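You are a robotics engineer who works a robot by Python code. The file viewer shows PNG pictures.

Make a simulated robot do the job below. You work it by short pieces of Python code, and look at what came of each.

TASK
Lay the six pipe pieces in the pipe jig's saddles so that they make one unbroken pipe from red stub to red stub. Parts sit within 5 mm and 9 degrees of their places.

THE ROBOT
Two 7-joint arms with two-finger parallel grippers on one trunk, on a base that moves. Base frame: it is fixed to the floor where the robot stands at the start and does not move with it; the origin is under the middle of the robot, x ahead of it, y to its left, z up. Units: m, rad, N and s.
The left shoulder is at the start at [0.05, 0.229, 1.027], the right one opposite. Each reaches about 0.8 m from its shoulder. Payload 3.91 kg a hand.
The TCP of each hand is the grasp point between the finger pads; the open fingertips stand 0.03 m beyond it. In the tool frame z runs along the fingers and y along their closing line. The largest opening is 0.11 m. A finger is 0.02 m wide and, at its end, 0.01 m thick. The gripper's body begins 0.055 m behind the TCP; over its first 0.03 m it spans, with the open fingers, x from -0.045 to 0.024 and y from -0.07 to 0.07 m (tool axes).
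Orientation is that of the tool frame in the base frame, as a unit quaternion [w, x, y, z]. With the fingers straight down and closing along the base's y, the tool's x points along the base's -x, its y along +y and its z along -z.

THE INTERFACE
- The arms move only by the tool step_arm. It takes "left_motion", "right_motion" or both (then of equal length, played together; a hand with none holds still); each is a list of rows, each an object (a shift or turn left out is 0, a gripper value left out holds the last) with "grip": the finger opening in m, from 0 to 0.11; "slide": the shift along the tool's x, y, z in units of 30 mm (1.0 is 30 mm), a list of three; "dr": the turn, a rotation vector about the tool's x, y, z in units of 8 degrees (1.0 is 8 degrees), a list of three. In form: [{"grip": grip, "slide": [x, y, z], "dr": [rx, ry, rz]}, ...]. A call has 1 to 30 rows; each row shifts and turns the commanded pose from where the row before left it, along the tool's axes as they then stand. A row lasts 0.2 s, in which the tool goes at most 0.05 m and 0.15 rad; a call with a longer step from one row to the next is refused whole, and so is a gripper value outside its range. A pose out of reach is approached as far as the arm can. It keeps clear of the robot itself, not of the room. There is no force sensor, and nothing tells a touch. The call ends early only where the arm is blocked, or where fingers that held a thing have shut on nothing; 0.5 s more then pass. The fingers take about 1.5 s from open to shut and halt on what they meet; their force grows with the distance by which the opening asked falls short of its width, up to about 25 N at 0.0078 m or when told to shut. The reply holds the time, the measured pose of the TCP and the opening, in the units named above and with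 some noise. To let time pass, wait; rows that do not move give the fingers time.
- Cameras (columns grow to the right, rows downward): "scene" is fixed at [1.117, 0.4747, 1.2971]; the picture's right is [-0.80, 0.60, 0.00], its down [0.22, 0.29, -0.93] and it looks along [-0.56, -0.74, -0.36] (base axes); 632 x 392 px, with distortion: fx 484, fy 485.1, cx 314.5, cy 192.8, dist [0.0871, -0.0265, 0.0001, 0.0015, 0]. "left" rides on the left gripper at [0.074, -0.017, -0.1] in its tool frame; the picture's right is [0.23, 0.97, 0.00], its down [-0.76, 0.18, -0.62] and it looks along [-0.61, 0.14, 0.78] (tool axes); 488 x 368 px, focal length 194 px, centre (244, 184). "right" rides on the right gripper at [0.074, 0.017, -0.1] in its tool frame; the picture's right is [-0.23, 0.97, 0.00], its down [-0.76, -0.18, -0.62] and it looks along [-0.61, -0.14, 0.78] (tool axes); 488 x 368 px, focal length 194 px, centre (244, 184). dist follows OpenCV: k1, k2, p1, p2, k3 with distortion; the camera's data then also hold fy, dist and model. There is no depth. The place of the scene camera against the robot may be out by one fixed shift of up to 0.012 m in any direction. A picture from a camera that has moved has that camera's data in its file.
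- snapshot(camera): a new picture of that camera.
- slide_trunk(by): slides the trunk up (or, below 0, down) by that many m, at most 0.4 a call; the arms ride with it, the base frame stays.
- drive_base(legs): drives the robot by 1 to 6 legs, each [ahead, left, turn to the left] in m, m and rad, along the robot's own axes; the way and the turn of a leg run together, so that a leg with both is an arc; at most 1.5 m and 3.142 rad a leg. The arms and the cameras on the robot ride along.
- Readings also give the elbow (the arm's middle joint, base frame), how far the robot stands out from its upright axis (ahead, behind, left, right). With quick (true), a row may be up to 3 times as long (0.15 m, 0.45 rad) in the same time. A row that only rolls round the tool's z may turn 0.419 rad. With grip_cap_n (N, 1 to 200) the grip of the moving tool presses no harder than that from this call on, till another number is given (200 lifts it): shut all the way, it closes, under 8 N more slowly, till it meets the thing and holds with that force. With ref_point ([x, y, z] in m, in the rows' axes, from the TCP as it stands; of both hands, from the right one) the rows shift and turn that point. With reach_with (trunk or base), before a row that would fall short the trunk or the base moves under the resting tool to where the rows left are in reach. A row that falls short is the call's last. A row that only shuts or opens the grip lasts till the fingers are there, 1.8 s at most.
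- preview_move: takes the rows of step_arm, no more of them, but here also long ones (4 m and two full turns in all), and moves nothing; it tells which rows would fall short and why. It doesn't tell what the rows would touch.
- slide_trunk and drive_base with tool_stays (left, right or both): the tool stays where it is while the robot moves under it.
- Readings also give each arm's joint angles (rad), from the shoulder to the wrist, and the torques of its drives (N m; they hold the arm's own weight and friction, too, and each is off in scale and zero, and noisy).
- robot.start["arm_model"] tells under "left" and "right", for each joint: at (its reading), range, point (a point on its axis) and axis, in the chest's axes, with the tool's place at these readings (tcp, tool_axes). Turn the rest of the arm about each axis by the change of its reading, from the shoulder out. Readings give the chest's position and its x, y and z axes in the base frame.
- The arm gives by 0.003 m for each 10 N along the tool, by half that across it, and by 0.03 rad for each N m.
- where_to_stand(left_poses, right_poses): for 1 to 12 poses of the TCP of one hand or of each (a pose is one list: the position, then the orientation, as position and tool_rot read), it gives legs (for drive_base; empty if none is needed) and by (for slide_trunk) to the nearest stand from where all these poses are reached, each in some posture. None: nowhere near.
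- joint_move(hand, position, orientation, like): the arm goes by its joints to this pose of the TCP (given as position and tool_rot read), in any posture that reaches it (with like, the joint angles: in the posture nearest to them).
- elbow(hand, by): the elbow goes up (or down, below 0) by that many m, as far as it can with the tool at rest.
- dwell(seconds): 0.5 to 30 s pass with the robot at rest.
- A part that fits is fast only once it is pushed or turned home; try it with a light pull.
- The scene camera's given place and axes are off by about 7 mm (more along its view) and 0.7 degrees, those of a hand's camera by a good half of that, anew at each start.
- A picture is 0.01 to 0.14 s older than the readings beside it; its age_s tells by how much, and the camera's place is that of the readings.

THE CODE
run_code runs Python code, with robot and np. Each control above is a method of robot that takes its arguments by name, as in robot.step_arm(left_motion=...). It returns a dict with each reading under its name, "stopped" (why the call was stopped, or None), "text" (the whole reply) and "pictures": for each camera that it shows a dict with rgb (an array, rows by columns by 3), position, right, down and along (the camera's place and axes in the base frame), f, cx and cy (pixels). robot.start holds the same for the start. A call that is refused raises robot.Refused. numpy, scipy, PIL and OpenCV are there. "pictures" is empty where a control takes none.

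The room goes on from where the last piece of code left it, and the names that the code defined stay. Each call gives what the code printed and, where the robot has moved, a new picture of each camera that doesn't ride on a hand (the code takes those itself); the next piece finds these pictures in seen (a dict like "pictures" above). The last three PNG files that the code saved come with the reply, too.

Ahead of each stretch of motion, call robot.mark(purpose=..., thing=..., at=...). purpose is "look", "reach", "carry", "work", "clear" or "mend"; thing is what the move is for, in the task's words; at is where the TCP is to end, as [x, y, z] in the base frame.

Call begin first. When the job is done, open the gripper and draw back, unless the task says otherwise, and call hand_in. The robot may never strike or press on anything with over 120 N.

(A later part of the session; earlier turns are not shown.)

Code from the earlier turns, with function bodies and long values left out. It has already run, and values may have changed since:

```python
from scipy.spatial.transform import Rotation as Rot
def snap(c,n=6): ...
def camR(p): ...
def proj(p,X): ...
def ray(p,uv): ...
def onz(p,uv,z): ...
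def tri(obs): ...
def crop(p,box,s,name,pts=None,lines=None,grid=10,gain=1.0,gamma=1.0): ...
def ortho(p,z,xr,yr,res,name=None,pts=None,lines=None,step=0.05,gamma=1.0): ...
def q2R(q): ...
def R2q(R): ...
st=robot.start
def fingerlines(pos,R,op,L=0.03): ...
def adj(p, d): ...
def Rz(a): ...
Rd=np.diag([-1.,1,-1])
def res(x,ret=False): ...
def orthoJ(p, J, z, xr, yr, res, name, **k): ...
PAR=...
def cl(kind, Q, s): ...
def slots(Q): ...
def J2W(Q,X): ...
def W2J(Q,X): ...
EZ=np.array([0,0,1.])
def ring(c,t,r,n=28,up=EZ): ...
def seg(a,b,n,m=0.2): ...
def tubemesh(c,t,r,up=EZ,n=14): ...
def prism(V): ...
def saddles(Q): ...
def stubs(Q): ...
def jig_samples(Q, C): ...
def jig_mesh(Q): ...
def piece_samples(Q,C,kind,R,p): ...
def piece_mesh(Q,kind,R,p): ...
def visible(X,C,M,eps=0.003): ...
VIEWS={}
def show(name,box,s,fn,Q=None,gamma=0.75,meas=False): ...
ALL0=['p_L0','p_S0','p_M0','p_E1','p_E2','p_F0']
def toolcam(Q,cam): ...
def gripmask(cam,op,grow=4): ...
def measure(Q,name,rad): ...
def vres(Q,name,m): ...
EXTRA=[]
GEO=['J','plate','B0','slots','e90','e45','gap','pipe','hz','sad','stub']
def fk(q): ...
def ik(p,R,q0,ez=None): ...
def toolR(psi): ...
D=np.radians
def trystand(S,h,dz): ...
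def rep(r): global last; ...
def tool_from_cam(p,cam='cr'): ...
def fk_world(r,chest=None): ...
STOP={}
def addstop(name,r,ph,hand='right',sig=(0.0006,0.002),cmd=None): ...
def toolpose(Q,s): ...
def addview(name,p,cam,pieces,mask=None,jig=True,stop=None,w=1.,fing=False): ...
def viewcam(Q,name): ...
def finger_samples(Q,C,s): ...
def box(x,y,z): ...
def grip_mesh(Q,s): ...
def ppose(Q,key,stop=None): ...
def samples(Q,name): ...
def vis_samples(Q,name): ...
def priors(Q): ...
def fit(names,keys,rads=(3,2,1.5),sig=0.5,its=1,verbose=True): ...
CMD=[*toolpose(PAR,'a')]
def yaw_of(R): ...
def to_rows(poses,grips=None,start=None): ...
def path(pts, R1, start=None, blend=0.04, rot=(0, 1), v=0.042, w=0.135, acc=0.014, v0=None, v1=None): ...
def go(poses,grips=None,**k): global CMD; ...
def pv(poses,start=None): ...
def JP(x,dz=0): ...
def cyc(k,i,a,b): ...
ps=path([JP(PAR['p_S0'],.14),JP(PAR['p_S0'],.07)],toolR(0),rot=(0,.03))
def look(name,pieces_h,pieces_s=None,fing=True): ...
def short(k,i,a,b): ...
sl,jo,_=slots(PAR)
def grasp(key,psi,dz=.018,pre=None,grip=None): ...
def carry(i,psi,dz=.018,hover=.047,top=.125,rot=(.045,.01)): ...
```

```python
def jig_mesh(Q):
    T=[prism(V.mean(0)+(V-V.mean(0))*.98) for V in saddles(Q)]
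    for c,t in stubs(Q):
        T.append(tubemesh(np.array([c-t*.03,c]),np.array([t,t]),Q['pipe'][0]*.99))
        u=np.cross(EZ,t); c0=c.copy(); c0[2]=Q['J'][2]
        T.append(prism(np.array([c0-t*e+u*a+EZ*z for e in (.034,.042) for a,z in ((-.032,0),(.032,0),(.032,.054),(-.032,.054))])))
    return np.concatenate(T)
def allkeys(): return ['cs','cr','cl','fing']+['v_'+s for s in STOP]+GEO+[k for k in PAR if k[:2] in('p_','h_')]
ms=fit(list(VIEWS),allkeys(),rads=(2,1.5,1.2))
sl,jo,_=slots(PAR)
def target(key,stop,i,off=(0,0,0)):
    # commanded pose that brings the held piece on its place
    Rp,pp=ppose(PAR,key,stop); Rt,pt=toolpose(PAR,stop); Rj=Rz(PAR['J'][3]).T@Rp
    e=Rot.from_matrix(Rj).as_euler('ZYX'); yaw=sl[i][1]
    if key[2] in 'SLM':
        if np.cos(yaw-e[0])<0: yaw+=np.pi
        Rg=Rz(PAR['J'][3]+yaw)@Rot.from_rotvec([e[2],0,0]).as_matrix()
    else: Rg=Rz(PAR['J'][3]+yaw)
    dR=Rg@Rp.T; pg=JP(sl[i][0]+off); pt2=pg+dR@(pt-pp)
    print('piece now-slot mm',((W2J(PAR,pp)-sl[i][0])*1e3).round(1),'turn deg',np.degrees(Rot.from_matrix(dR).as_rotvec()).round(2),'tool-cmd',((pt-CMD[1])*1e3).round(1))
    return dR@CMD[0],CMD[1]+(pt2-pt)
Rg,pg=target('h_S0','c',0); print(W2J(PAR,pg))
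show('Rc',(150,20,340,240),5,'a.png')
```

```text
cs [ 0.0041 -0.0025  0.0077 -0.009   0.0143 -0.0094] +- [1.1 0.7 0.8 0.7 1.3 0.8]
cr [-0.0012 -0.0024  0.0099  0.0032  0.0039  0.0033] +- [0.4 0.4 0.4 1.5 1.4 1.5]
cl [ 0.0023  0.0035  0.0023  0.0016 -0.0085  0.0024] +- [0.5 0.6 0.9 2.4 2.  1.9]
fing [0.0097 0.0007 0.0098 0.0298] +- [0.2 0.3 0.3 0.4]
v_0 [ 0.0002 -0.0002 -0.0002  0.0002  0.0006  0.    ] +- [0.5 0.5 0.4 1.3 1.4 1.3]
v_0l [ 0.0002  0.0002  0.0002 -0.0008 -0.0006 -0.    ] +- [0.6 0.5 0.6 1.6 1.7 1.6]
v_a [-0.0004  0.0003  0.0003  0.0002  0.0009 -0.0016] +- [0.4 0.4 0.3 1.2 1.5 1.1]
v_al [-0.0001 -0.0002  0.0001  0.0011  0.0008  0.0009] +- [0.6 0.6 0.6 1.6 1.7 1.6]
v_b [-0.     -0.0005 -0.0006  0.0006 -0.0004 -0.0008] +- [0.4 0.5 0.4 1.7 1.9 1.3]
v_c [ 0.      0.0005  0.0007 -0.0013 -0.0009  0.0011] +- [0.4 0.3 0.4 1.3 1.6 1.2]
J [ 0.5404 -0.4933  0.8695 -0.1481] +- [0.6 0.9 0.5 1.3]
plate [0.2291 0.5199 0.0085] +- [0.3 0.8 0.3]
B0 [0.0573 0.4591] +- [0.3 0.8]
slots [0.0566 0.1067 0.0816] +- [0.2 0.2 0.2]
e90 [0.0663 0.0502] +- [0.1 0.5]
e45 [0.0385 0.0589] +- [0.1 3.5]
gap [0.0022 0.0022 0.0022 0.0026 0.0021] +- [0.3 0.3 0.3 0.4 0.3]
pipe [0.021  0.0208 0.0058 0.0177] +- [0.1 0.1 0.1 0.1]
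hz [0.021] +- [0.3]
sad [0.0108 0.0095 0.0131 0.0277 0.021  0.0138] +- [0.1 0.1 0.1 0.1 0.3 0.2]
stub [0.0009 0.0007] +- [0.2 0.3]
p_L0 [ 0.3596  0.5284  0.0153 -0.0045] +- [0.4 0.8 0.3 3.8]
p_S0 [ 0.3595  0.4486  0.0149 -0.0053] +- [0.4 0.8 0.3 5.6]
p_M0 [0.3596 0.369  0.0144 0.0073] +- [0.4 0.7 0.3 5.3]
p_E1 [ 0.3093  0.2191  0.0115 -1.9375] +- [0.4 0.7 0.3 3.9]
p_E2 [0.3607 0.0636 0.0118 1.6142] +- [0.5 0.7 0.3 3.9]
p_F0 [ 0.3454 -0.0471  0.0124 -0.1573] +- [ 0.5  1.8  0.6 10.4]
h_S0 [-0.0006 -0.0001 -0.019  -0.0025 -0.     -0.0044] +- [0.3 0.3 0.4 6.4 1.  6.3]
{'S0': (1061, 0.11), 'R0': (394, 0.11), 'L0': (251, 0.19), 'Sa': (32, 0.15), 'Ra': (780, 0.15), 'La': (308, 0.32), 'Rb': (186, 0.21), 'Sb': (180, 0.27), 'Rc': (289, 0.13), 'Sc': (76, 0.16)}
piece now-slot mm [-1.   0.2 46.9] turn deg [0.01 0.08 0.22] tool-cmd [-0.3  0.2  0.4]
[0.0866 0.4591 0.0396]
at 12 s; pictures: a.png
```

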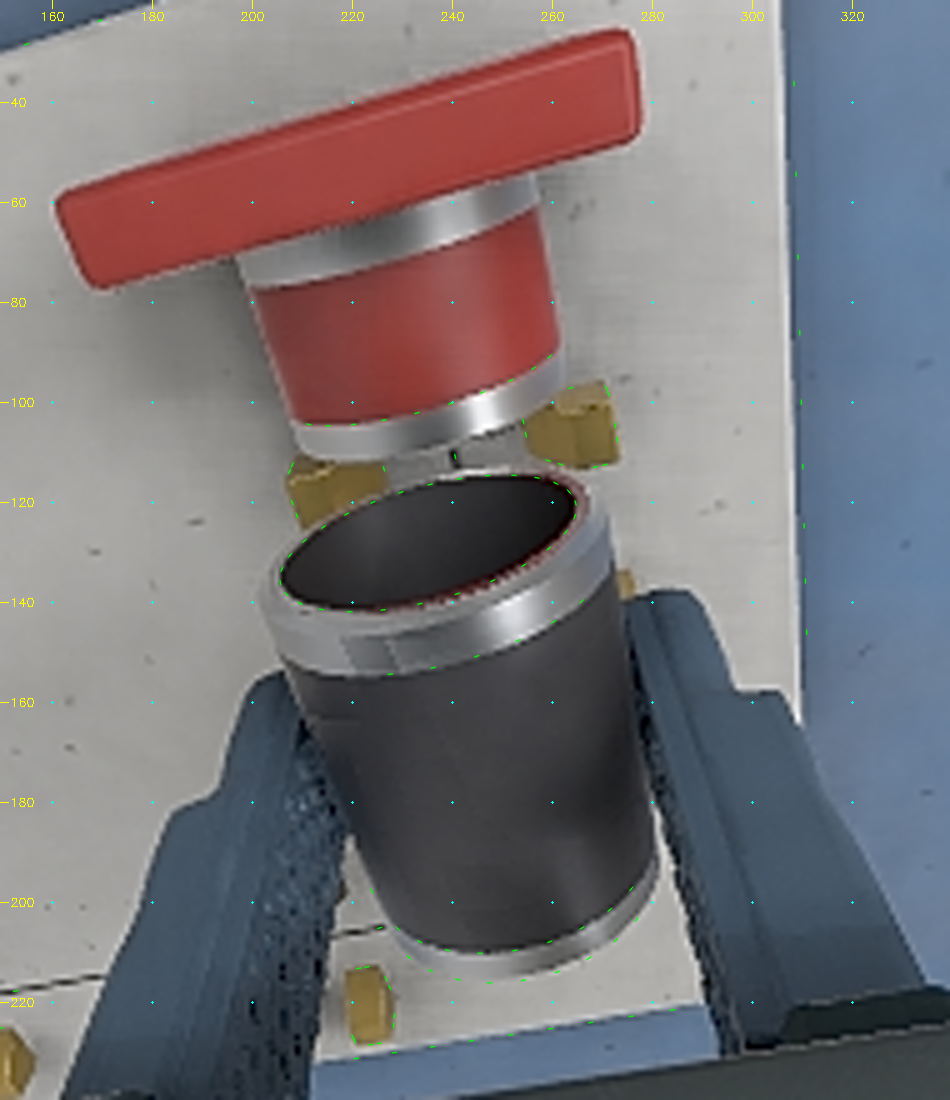

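```python
def lower(Rg,pg):
    p0=CMD[1]; H=p0[2]-pg[2]
    ps=[(Rg,pg+[0,0,H*f]) for f in (.94,.80,.60,.38,.18,.05,0)]
    r=go(ps); e=np.array(r['right_position'])-pg; a=np.degrees(Rot.from_matrix(q2R(r['right_tool_rot'])@Rg.T).magnitude()); print('seat err',(e*1e3).round(1),a)
    return abs(e[2])<.0025 and a<.8
def seated(name,hkey,i,others):
    k=hkey+'s'; PAR[k]=PAR[hkey].copy(); look(name,[k]+others)
    fit(['R'+name,'S'+name],['v_'+name,k],rads=(4,2,1.5),verbose=[k])
    Rp,pp=ppose(PAR,k,name); e=W2J(PAR,pp)-sl[i][0]; print('seated: off mm',(e*1e3).round(1),'ypr',Rot.from_matrix(Rz(PAR['J'][3]+sl[i][1]).T@Rp).as_euler('ZYX',degrees=True).round(1))
    return np.linalg.norm(e)<.0025
def release_and_reach(thing,nxt,key,psi,op=.064,top=.115,hover=.065):
    p=W2J(PAR,CMD[1]); t=PAR[key]
    ps=path([JP([p[0],p[1],top]),JP([t[0],t[1],top]),JP(t,hover)],toolR(psi),rot=(.04,.01)); txt=pv(ps); print(txt); assert txt.startswith('every')
    robot.mark(purpose='clear',thing=thing,at=CMD[1].tolist())
    go([tuple(CMD)],[op])
    robot.mark(purpose='reach',thing=nxt,at=JP(t,.018).tolist())
    go(ps)
ok=lower(Rg,pg) and seated('d','h_S0',0,[])
if ok:
    psi=PAR['p_E2'][3]-np.pi
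    release_and_reach('short straight pipe piece','90 degree elbow pipe piece','p_E2',psi)
    PAR['p_S9']=np.r_[sl[0][0],sl[0][1]]
    look('e',['p_E2','p_F0'],['p_S9','p_E1','p_E2','p_F0'])
    ms=fit(['Re','Se','S0','Ra'],['v_e','p_E2','p_F0','p_S9'],rads=(4,2,1.5)); print(sl[0])
    show('Re',(0,0,488,280),3,'a.png'); show('Se',(260,200,390,310),8,'b.png')
```

```text
t 13.8 stopped None tcpJ [0.0877 0.4584 0.0406] ypr [-0.01  0.24  0.1 ] open 0.0415
  q [-0.895, 2.407, 0.607, 2.356, -1.511, 0.913, -1.257] elbowJ [0.1441 0.2292 0.4134] chest [0.3283, 0.0183, 1.1467] base [0.3273, 0.02, 0.378] tq [8.3, 3.09, 3.9, -0.88, -0.08, -0.15, 0.1]
["right joints allow a turn about the tool's z of: [4.189, -1.745]"]
seat err [ 1.  -0.9  1. ] 0.26583075893083674
d cam-read [ 0.   0.8 -0.4] fk-read [-0.5  1.1 -0.2] rot [-2.2  1.3 -1.1] [-3.8 -1.3 -0.4] ('cmd-read', array([-1. ,  0.9, -1. ]), array([-2.1, -2.4,  3.4]))
h_S0s [-0.0003 -0.0002 -0.0191 -0.0019 -0.     -0.0127] +- [0.2 0.2 0.2 6.7 1.  7.4]
{'Rd': (162, 0.17), 'Sd': (68, 0.12)}
seated: off mm [ 1.1 -0.7  0. ] ypr [-0.2 -0.5 -0.1]
every row is in reach
t 14.6 stopped None tcpJ [0.0868 0.4604 0.0398] ypr [-0.01  0.23 -0.02] open 0.0635
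  q [-0.899, 2.41, 0.609, 2.358, -1.515, 0.909, -1.25] elbowJ [0.1454 0.2279 0.4119] chest [0.3284, 0.0184, 1.1466] base [0.3273, 0.02, 0.378] tq [8.88, 2.1, 3.94, -0.52, 0.04, 0.02, 0.05]
["right joints allow a turn about the tool's z of: [4.189, -1.745]"]
t 18.4 stopped None tcpJ [0.3599 0.0625 0.0785] ypr [-87.76  -0.25  -0.07] open 0.0635
  q [-0.517, 1.716, 0.274, 1.094, -1.347, 1.412, -1.522] elbowJ [0.0625 0.0564 0.3099] chest [0.3284, 0.0184, 1.146] base [0.3273, 0.02, 0.378] tq [6.68, 13.43, 5.19, -1.24, -0.04, -0.02, 0.11]
["right joints allow a turn about the tool's z of: [4.538, -1.396]"]
e cam-read [ 1.2  0.  -0.9] fk-read [ 0.3  1.2 -0.9] rot [ 1.7 -1.8  0.8] [-0.1 -1.3 -0. ] ('cmd-read', array([ 0.9,  1. , -1.7]), array([ 4.2, -1.6,  4.3]))
v_e [ 0.0005  0.001  -0.0004  0.0004  0.0021  0.    ] +- [0.2 0.3 0.3 1.5 1.7 1.3]
p_E2 [0.3607 0.0635 0.0117 1.6154] +- [0.1 0.2 0.2 2.3]
p_F0 [ 0.3453 -0.0497  0.0116 -0.1548] +- [0.1 0.8 0.3 6.8]
p_S9 [0.086  0.4573 0.0203 0.0005] +- [ 1.4  2.5  1.7 10.1]
{'Re': (145, 0.25), 'Se': (370, 0.17), 'S0': (1072, 0.12), 'Ra': (788, 0.16)}
(array([0.0856, 0.4591, 0.021 ]), 0.0, 1)
at 18 s; pictures: scene, a.png, b.png
```

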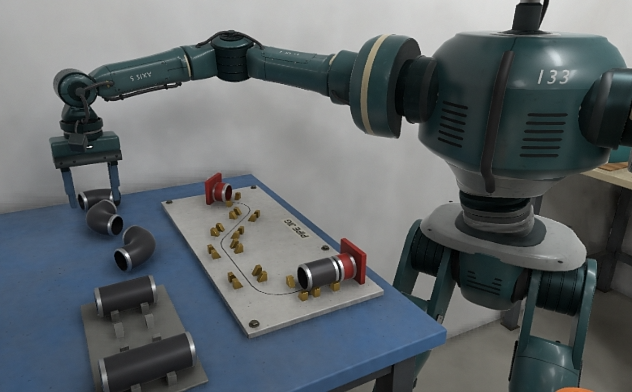

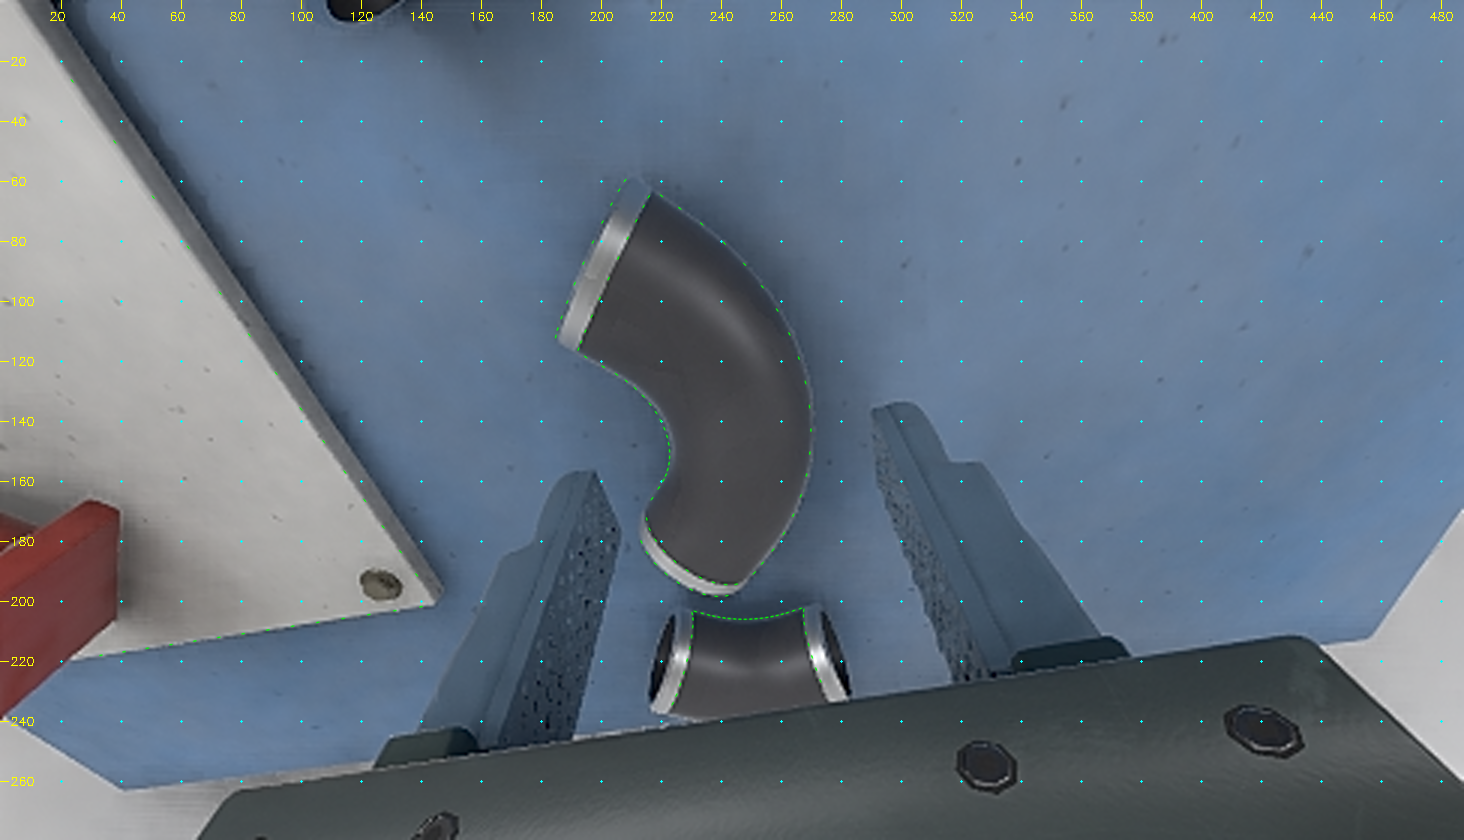

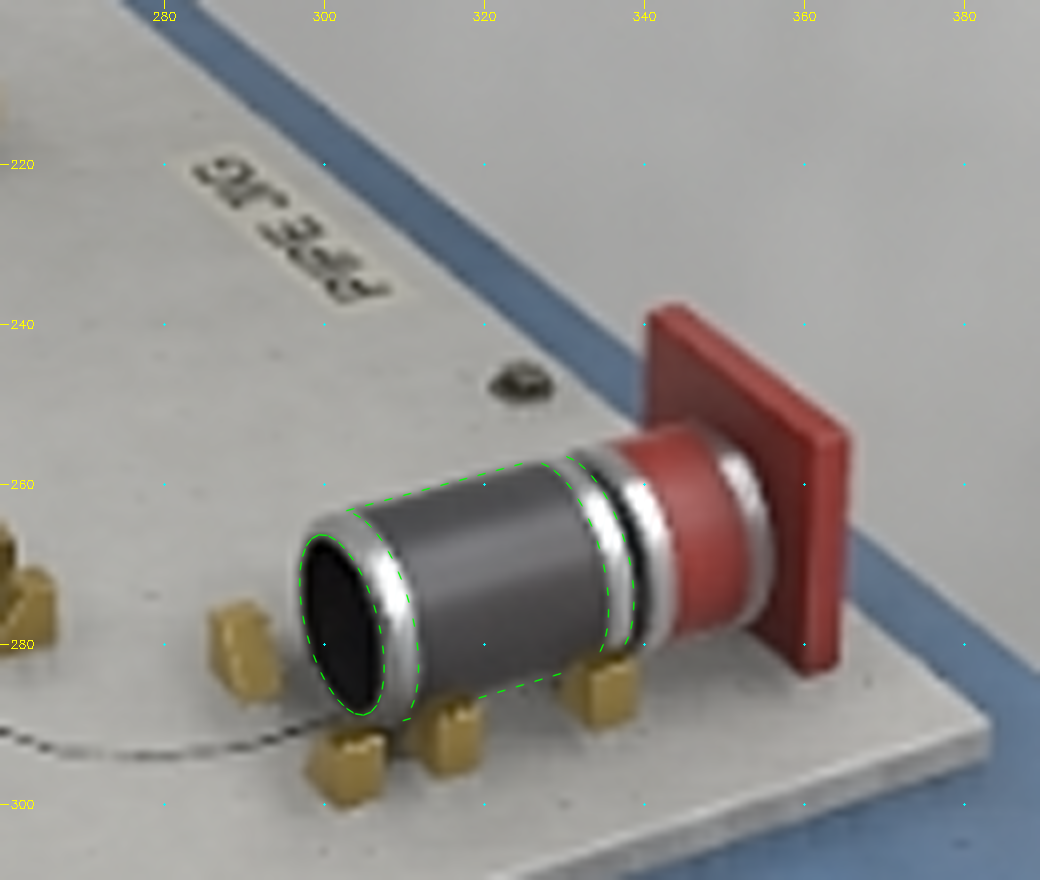

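```python
def grasp(key,psi,dz=.018,inw=0.):
    g=JP(PAR[key][:3]+Rz(PAR[key][3])@[0,inw,0],dz); ps=path([g],toolR(psi),v=.025,acc=.01); ps=ps+[ps[-1],ps[-1]]
    r=go(ps,[None]*(len(ps)-1)+[.03]); assert .036<r['right_opening']<.05
PLACED=['p_S9']
EXTRA[:]=[lambda Q:np.array([(Q[k][2]-Q['hz'][0])/.0007 for k in PLACED])]
grasp('p_E2',PAR['p_E2'][3]-np.pi,inw=.0009)
robot.mark(purpose='carry',thing='90 degree elbow pipe piece',at=JP(sl[1][0],.018).tolist())
carry(1,D(-45))
PAR['h_E2']=np.array([0,0.0009,-.0185,np.pi,0,0.])
look('f',['h_E2','p_S9'])
ms=fit(['Rf','Sf','Se'],['v_f','h_E2','p_S9'],rads=(4,3,2,1.5))
Rg,pg=target('h_E2','f',1); print(W2J(PAR,pg),sl[1][0])
show('Rf',(0,0,488,280),3,'a.png'); show('Sf',(200,170,390,320),7,'b.png')
```

```text
t 20.4 stopped None tcpJ [0.3598 0.0635 0.0298] ypr [-87.11  -0.32   0.02] open 0.0437
  q [-0.721, 1.749, 0.274, 1.079, -1.229, 1.244, -1.555] elbowJ [0.0737 0.0659 0.3085] chest [0.3284, 0.0184, 1.146] base [0.3273, 0.02, 0.378] tq [6.68, 11.52, 4.85, -2.03, -0.01, 0.01, 0.07]
["right joints allow a turn about the tool's z of: [5.411, -1.396]"]
every row is in reach
t 24.0 stopped None tcpJ [0.1644 0.4462 0.0869] ypr [-45.16   0.1    0.2 ] open 0.0434
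  q [-0.744, 2.299, 0.559, 2.154, -1.274, 1.037, -0.871] elbowJ [0.1222 0.1866 0.4232] chest [0.3296, 0.018, 1.1478] base [0.3273, 0.02, 0.378] tq [9.69, 4.7, 5.3, -2.31, 0.05, -0.03, 0.0]
["right joints allow a turn about the tool's z of: [4.014, -2.094]"]
f cam-read [ 0.5 -0.3  0.9] fk-read [0.7 0.  0.7] rot [ 1.8  1.6 -0.1] [-0.5  0.6  1.7] ('cmd-read', array([ 0.8, -1.9, -0.9]), array([-3.6,  1.8,  2.8]))
v_f [0.0007 0.     0.0002 0.0002 0.0012 0.0006] +- [0.2 0.2 0.2 1.1 1.3 0.9]
h_E2 [ 0.0005  0.     -0.018   3.1359  0.0061  0.0009] +- [ 0.2  0.2  0.3  4.5 17.4  6.4]
p_S9 [ 0.087   0.4592  0.0215 -0.0017] +- [0.2 0.2 0.2 5.3]
{'Rf': (203, 0.28), 'Sf': (149, 0.18), 'Se': (369, 0.17)}
piece now-slot mm [ 0.2  1.6 48.6] turn deg [-0.1  -0.29  0.52] tool-cmd [0.1 1.8 1.6]
[0.1652 0.4428 0.0374] [0.1655 0.4444 0.021 ]
at 24 s; pictures: scene, a.png, b.png
```

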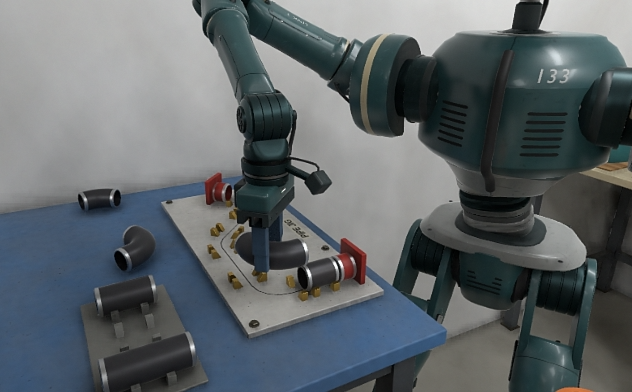

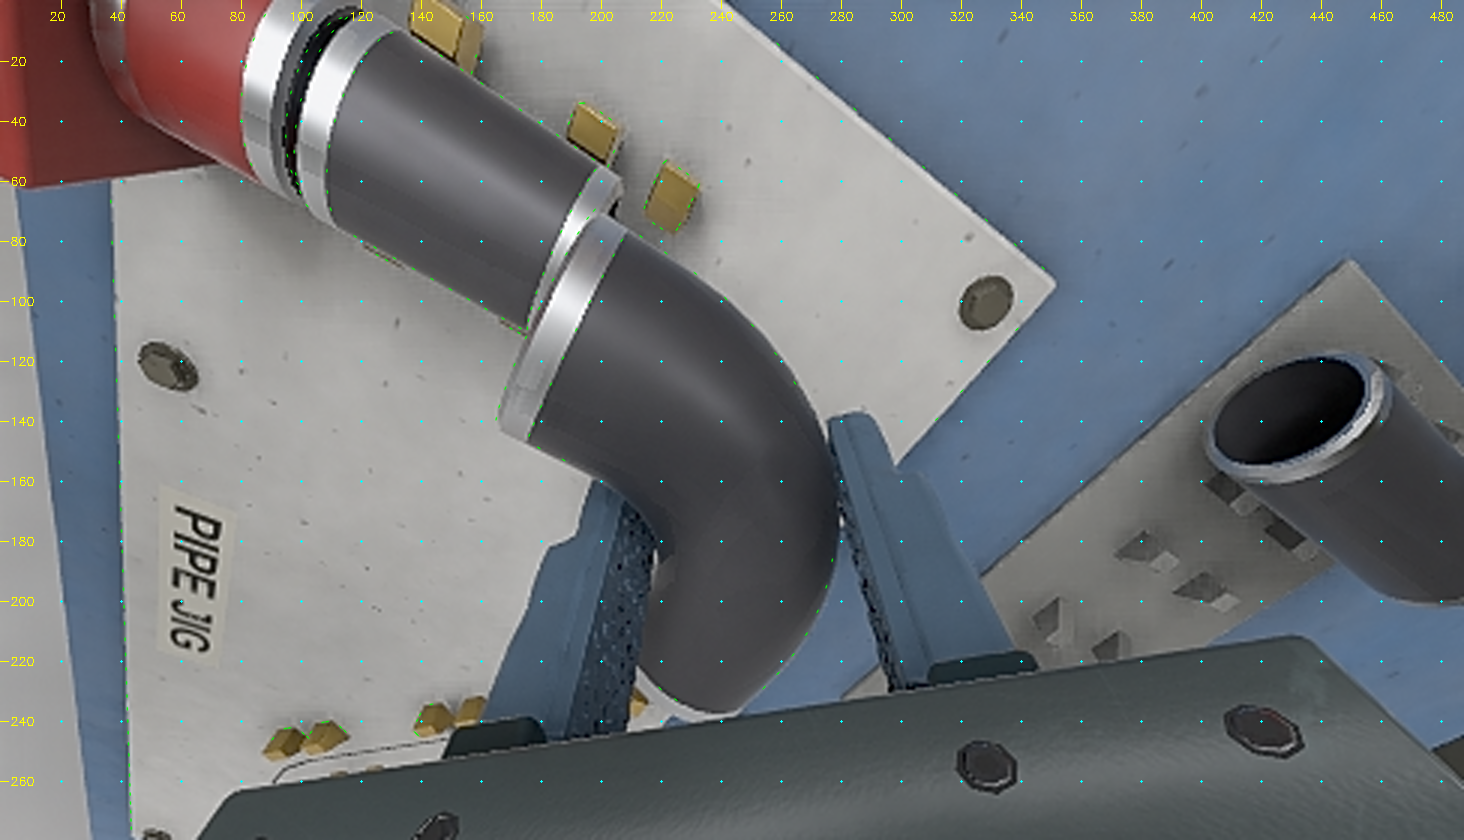

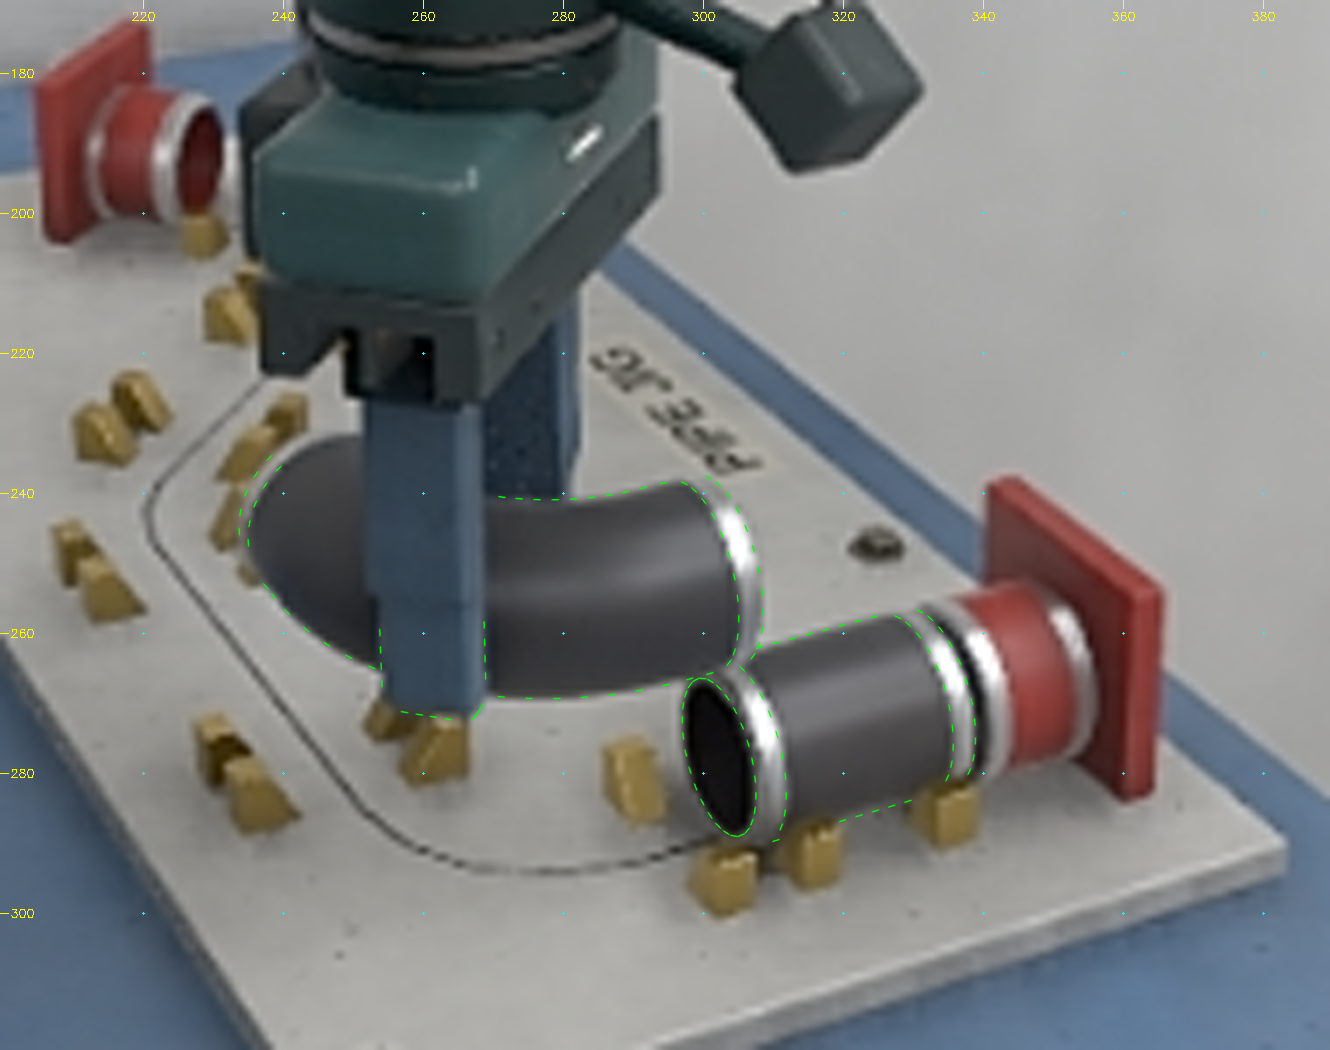

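```python
def target(key,stop,i,off=(0,0,0),k=.3):
    Rp,pp=ppose(PAR,key,stop); Rt,pt=toolpose(PAR,stop); Rj=Rz(PAR['J'][3]).T@Rp
    e=Rot.from_matrix(Rj).as_euler('ZYX'); yaw=sl[i][1]
    if key[2] in 'SLM':
        if np.cos(yaw-e[0])<0: yaw+=np.pi
        Rg=Rz(PAR['J'][3]+yaw)@Rot.from_rotvec([e[2],0,0]).as_matrix()
    else: Rg=Rz(PAR['J'][3]+yaw)
    dR=Rg@Rp.T; pg=JP(sl[i][0]+off); pt2=pg+dR@(pt-pp)
    print('piece now-slot mm',((W2J(PAR,pp)-sl[i][0])*1e3).round(1),'turn deg',np.degrees(Rot.from_matrix(dR).as_rotvec()).round(2),'tool-cmd',((pt-CMD[1])*1e3).round(1))
    return Rot.from_rotvec(.7*Rot.from_matrix(dR).as_rotvec()).as_matrix()@CMD[0],pt2-k*(pt-CMD[1])
Rg,pg=target('h_E2','f',1,off=(.0004,0,0)); print(W2J(PAR,pg))
ok=lower(Rg,pg) and seated('g','h_E2',1,['p_S9']); print(ok)
show('Rg',(0,0,488,280),3,'a.png'); show('Sg',(200,170,390,320),7,'b.png')
up=[(CMD[0],CMD[1]+[0,0,.07])]
print(pv(up+cyc('p_L0',2,0,-90))); print(pv(up+cyc('p_L0',2,-180,-90)))
```

```text
piece now-slot mm [ 0.2  1.6 48.6] turn deg [-0.1  -0.29  0.52] tool-cmd [0.1 1.8 1.6]
[0.1655 0.4441 0.0385]
t 25.6 stopped None tcpJ [0.1642 0.4449 0.0387] ypr [-44.75   0.05   0.1 ] open 0.0434
  q [-0.874, 2.325, 0.531, 2.14, -1.398, 0.932, -0.817] elbowJ [0.1372 0.2007 0.4069] chest [0.3293, 0.0179, 1.1475] base [0.3273, 0.02, 0.378] tq [9.37, 3.87, 4.61, -1.65, -0.07, -0.06, 0.07]
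["right joints allow a turn about the tool's z of: [3.84, -2.094]"]
seat err [-1.2  0.9  0.2] 0.2590318151608032
g cam-read [ 1.3 -1.5  1.4] fk-read [1.7 0.2 1.6] rot [ 0.1 -2.   0.9] [ 0.  -2.7  3.6] ('cmd-read', array([ 1.2, -0.9, -0.2]), array([-3. , -2.7,  2. ]))
h_E2s [ 0.0008  0.0003 -0.0175  3.1385 -0.0339 -0.0063] +- [ 0.2  0.2  0.3  4.9 21.3  9.5]
{'Rg': (140, 0.21), 'Sg': (127, 0.22)}
seated: off mm [1.1 0.3 1.2] ypr [ 0.1 -0.4 -2.2]
True
right hand would fall short: row 2, 3, 4 (row 2: joint 1, 2 at its end (1 is at the shoulder); short by 0.021 m and 0.07 rad; another posture of the arm reaches the last pose; with reach_with the robot looks for a place from which the rows are in reach)
right hand would fall short: row 2, 3, 4 (row 2: joint 1, 2 at its end (1 is at the shoulder); short by 0.02 m and 0.192 rad; another posture of the arm reaches the last pose; with reach_with the robot looks for a place from which the rows are in reach)
at 26 s; pictures: scene, a.png, b.png
```

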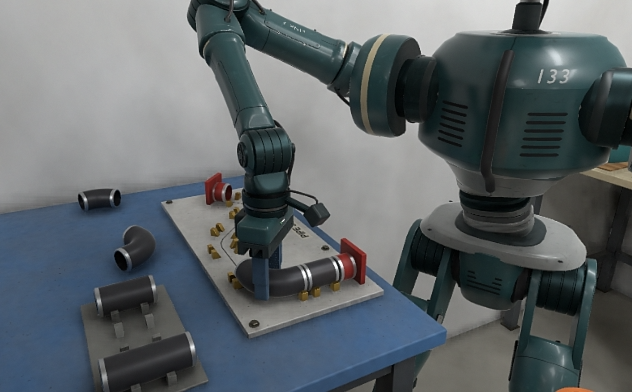

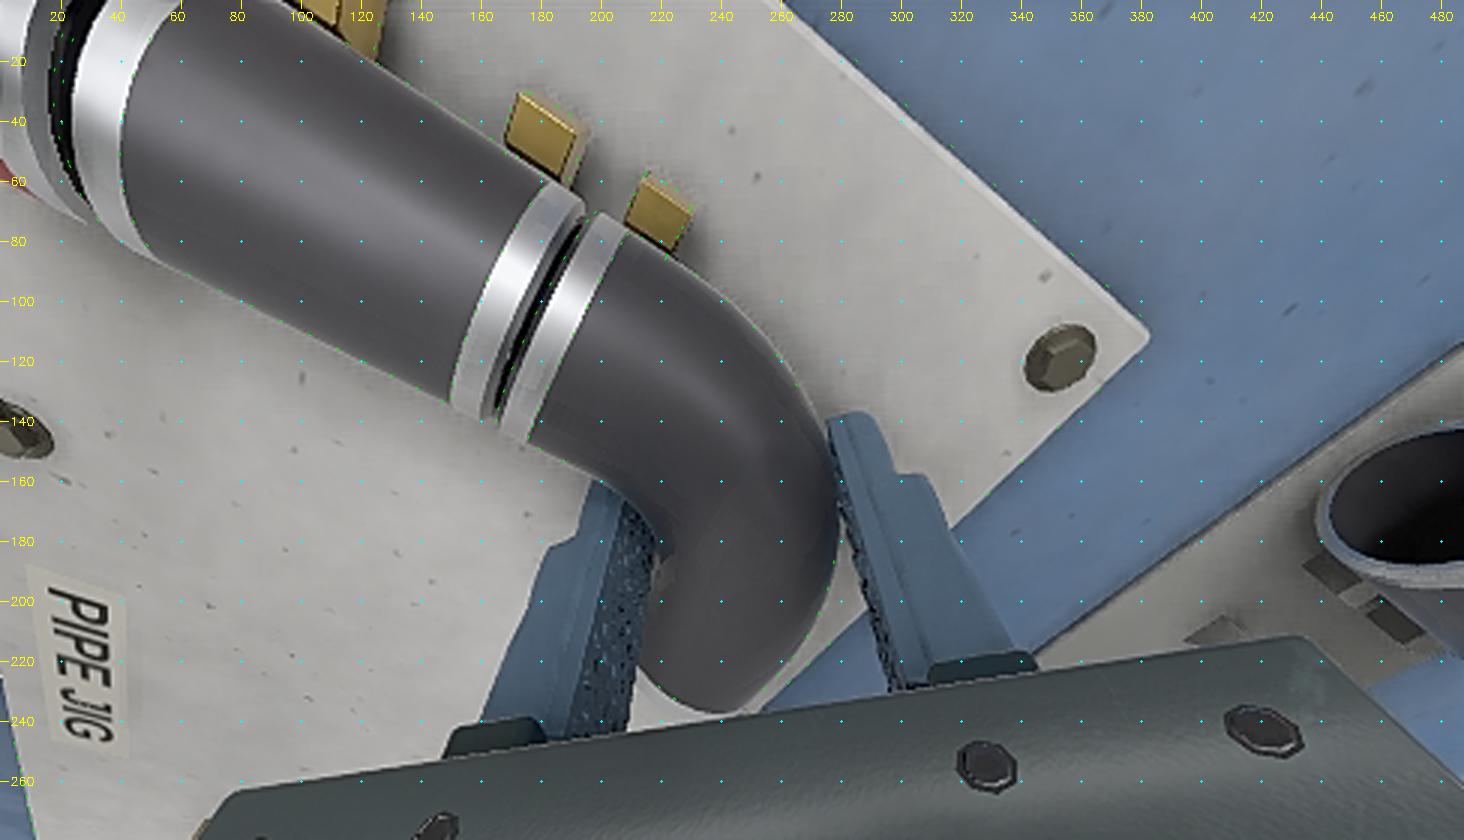

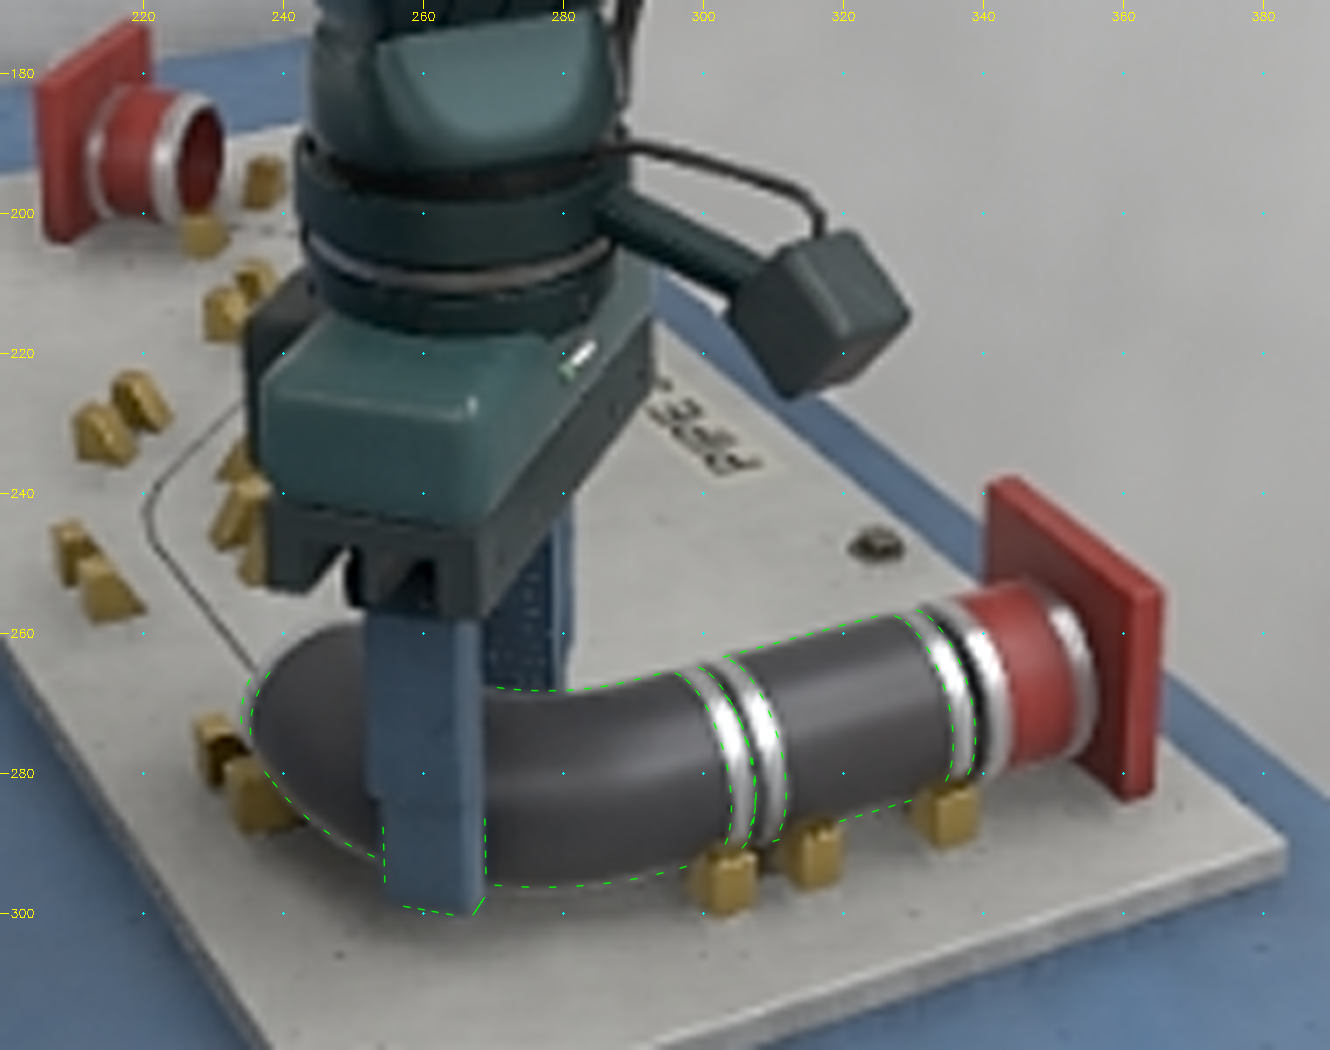

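```python
print(pv(up+short('p_E1',5,-111,-90)+short('p_M0',4,-180,-135)+short('p_L0',2,-180,-90)))
release_and_reach('90 degree elbow pipe piece','second 90 degree elbow pipe piece','p_E1',PAR['p_E1'][3])
PAR['p_E9']=np.r_[sl[1][0],sl[1][1]]; PLACED.append('p_E9')
look('h',['p_E1','p_F0','p_M0'],['p_S9','p_E9','p_E1','p_F0'])
ms=fit(['Rh','Sh','S0','Ra'],['v_h','p_E1','p_E9'],rads=(4,2,1.5)); print(sl[1])
show('Rh',(0,0,488,280),3,'a.png'); show('Sh',(200,200,390,320),7,'b.png')
```

```text
every row is in reach
every row is in reach
t 26.4 stopped None tcpJ [0.1653 0.4432 0.0387] ypr [-44.75   0.     0.  ] open 0.0635
  q [-0.874, 2.325, 0.529, 2.14, -1.401, 0.93, -0.813] elbowJ [0.14   0.2006 0.4039] chest [0.3293, 0.0179, 1.1475] base [0.3273, 0.02, 0.378] tq [9.94, 3.02, 4.67, -1.34, 0.06, -0.01, 0.03]
["right joints allow a turn about the tool's z of: [3.84, -2.094]"]
t 29.5 stopped None tcpJ [0.3088 0.2177 0.0773] ypr [-111.      0.04    0.16] open 0.0635
  q [-0.358, 1.796, 0.124, 1.653, -1.375, 1.316, -0.565] elbowJ [0.0634 0.0614 0.3396] chest [0.3293, 0.0178, 1.1474] base [0.3273, 0.02, 0.378] tq [6.52, 12.11, 6.23, -1.44, 0.11, -0.06, 0.0]
["right joints allow a turn about the tool's z of: [4.189, -2.443]"]
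h cam-read [ 0.7  0.3 -1.5] fk-read [ 0.8  2.1 -0.8] rot [-0.7 -1.  -1.6] [ 0.4  1.4 -1.8] ('cmd-read', array([ 0.8,  1.3, -0.7]), array([ 0.7,  2.7, -0.1]))
v_h [ 0.0011  0.0014 -0.0004  0.0001  0.0014  0.0003] +- [0.1 0.2 0.2 1.2 1.6 1.2]
p_E1 [ 0.3093  0.2189  0.0114 -1.9377] +- [0.1 0.2 0.2 2.3]
p_E9 [0.1662 0.4437 0.0207 2.3642] +- [0.5 1.  0.6 7.8]
{'Rh': (207, 0.21), 'Sh': (313, 0.19), 'S0': (1071, 0.12), 'Ra': (788, 0.16)}
(array([0.1655, 0.4444, 0.021 ]), 2.356194490192345, -1)
at 29 s; pictures: scene, a.png, b.png
```

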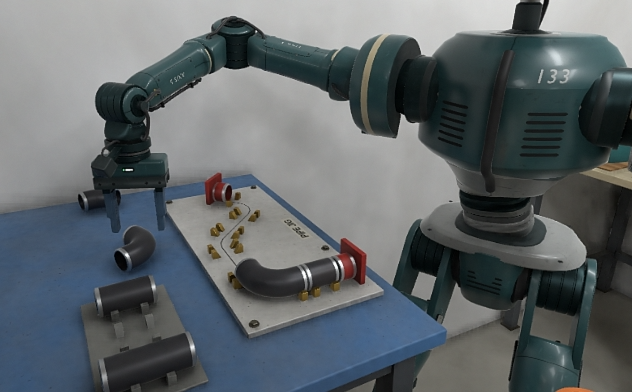

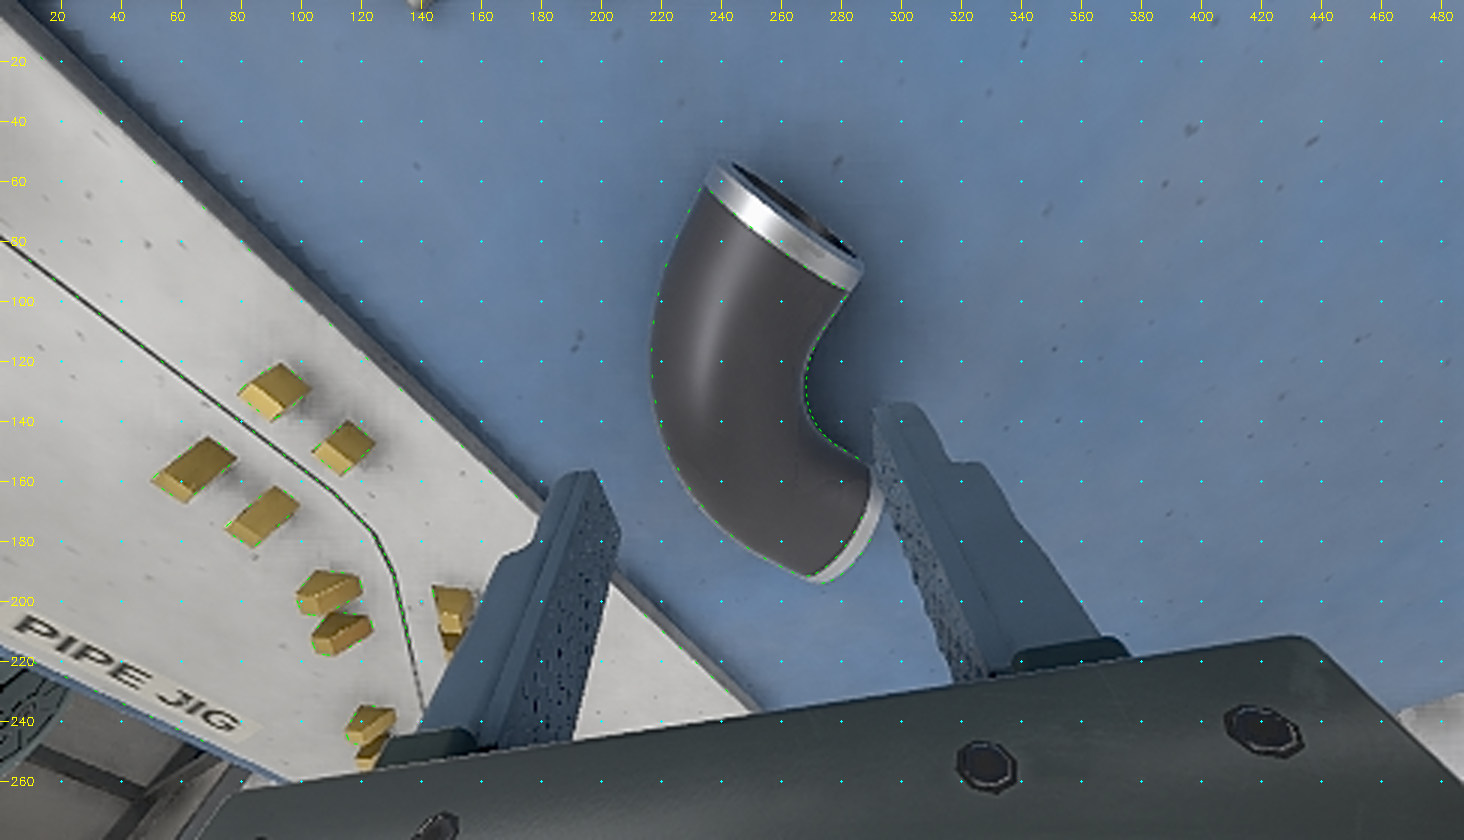

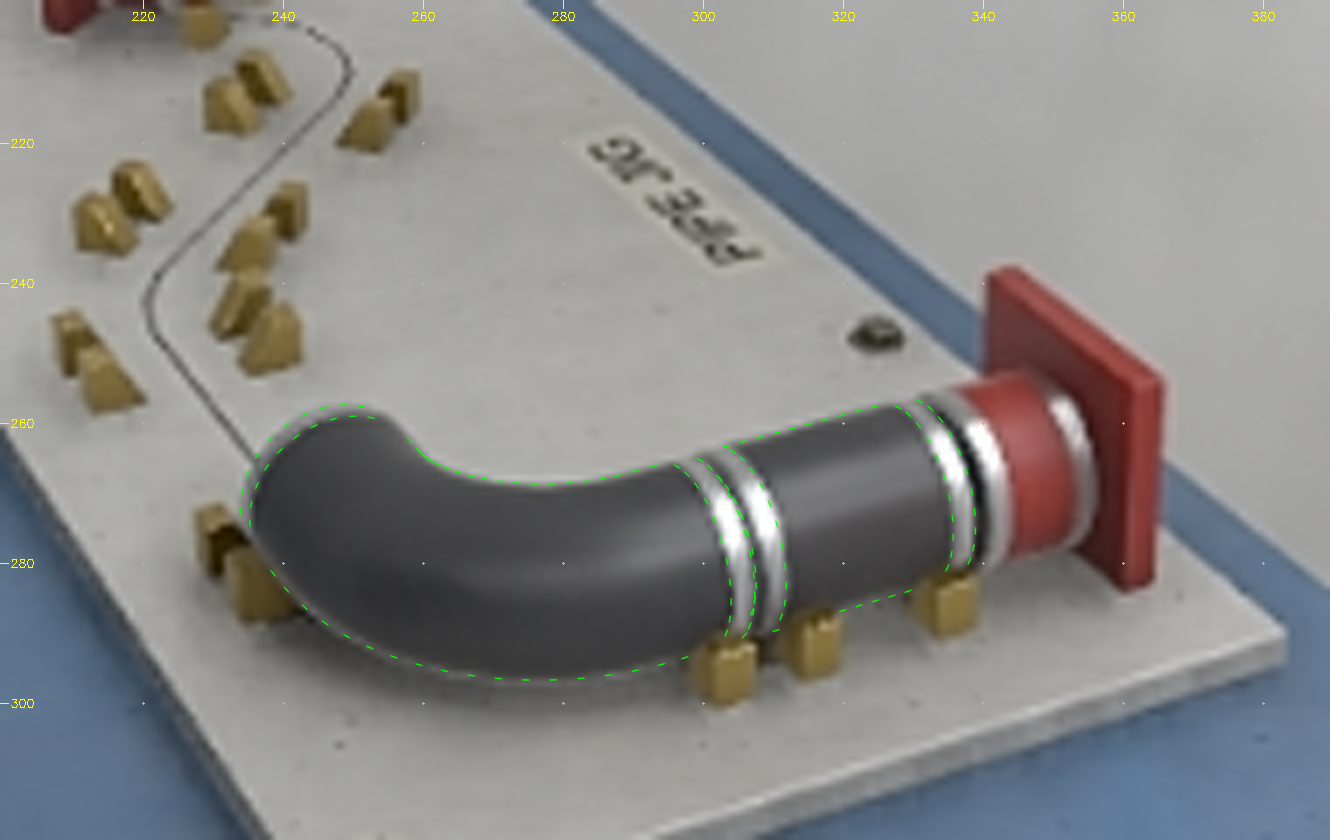

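```python
grasp('p_E1',PAR['p_E1'][3],inw=.0009)
robot.mark(purpose='carry',thing='second 90 degree elbow pipe piece',at=JP(sl[5][0],.018).tolist())
carry(5,D(-90))
PAR['h_E1']=np.array([0,0.,-.0185,0,0,0.])
look('i',['h_E1'])
ms=fit(['Ri','Si'],['v_i','h_E1'],rads=(4,3,2,1.5))
Rg,pg=target('h_E1','i',5); print(W2J(PAR,pg),sl[5][0])
show('Ri',(0,0,488,280),3,'a.png'); show('Si',(180,140,290,240),10,'b.png')
```

```text
t 31.3 stopped None tcpJ [0.3094 0.2183 0.0298] ypr [-111.    0.    0.] open 0.0436
  q [-0.555, 1.824, 0.162, 1.63, -1.365, 1.161, -0.571] elbowJ [0.0735 0.0712 0.3347] chest [0.3293, 0.0179, 1.1474] base [0.3273, 0.02, 0.378] tq [6.95, 11.15, 5.96, -1.79, 0.03, -0.05, 0.0]
["right joints allow a turn about the tool's z of: [4.189, -2.443]"]
every row is in reach
t 34.3 stopped None tcpJ [0.0713 0.1146 0.0853] ypr [-89.95   0.01   0.16] open 0.0436
  q [-1.066, 0.681, 1.417, 2.36, -1.73, 1.962, -1.15] elbowJ [-0.1938  0.0169  0.1624] chest [0.3294, 0.0175, 1.1457] base [0.3273, 0.02, 0.378] tq [-3.09, 5.12, 5.21, 0.98, 0.05, -0.07, 0.06]
["right joints allow a turn about the tool's z of: [4.014, -1.745]"]
i cam-read [-1.5  0.7  1.4] fk-read [-0.7  1.5 -0. ] rot [ 1.6 -0.4 -0.9] [ 1.2 -0.2  2.2] ('cmd-read', array([-1.8,  1.5,  0.7]), array([ 0.2,  2.8, -0.8]))
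v_i [ 0.0003  0.001   0.0005 -0.0007  0.0007 -0.0011] +- [0.2 0.2 0.2 1.4 1.7 1.5]
h_E1 [ 0.0012 -0.0001 -0.0189  0.0189 -0.0183  0.0075] +- [ 0.3  0.2  0.4  4.7 26.9 10.2]
{'Ri': (103, 0.13), 'Si': (92, 0.14)}
piece now-slot mm [ 1.3 -1.1 46.6] turn deg [-0.68 -0.74 -1.15] tool-cmd [ 1.4 -0.2  0.5]
[0.0686 0.1172 0.0397] [0.0692 0.1159 0.021 ]
at 34 s; pictures: scene, a.png, b.png
```

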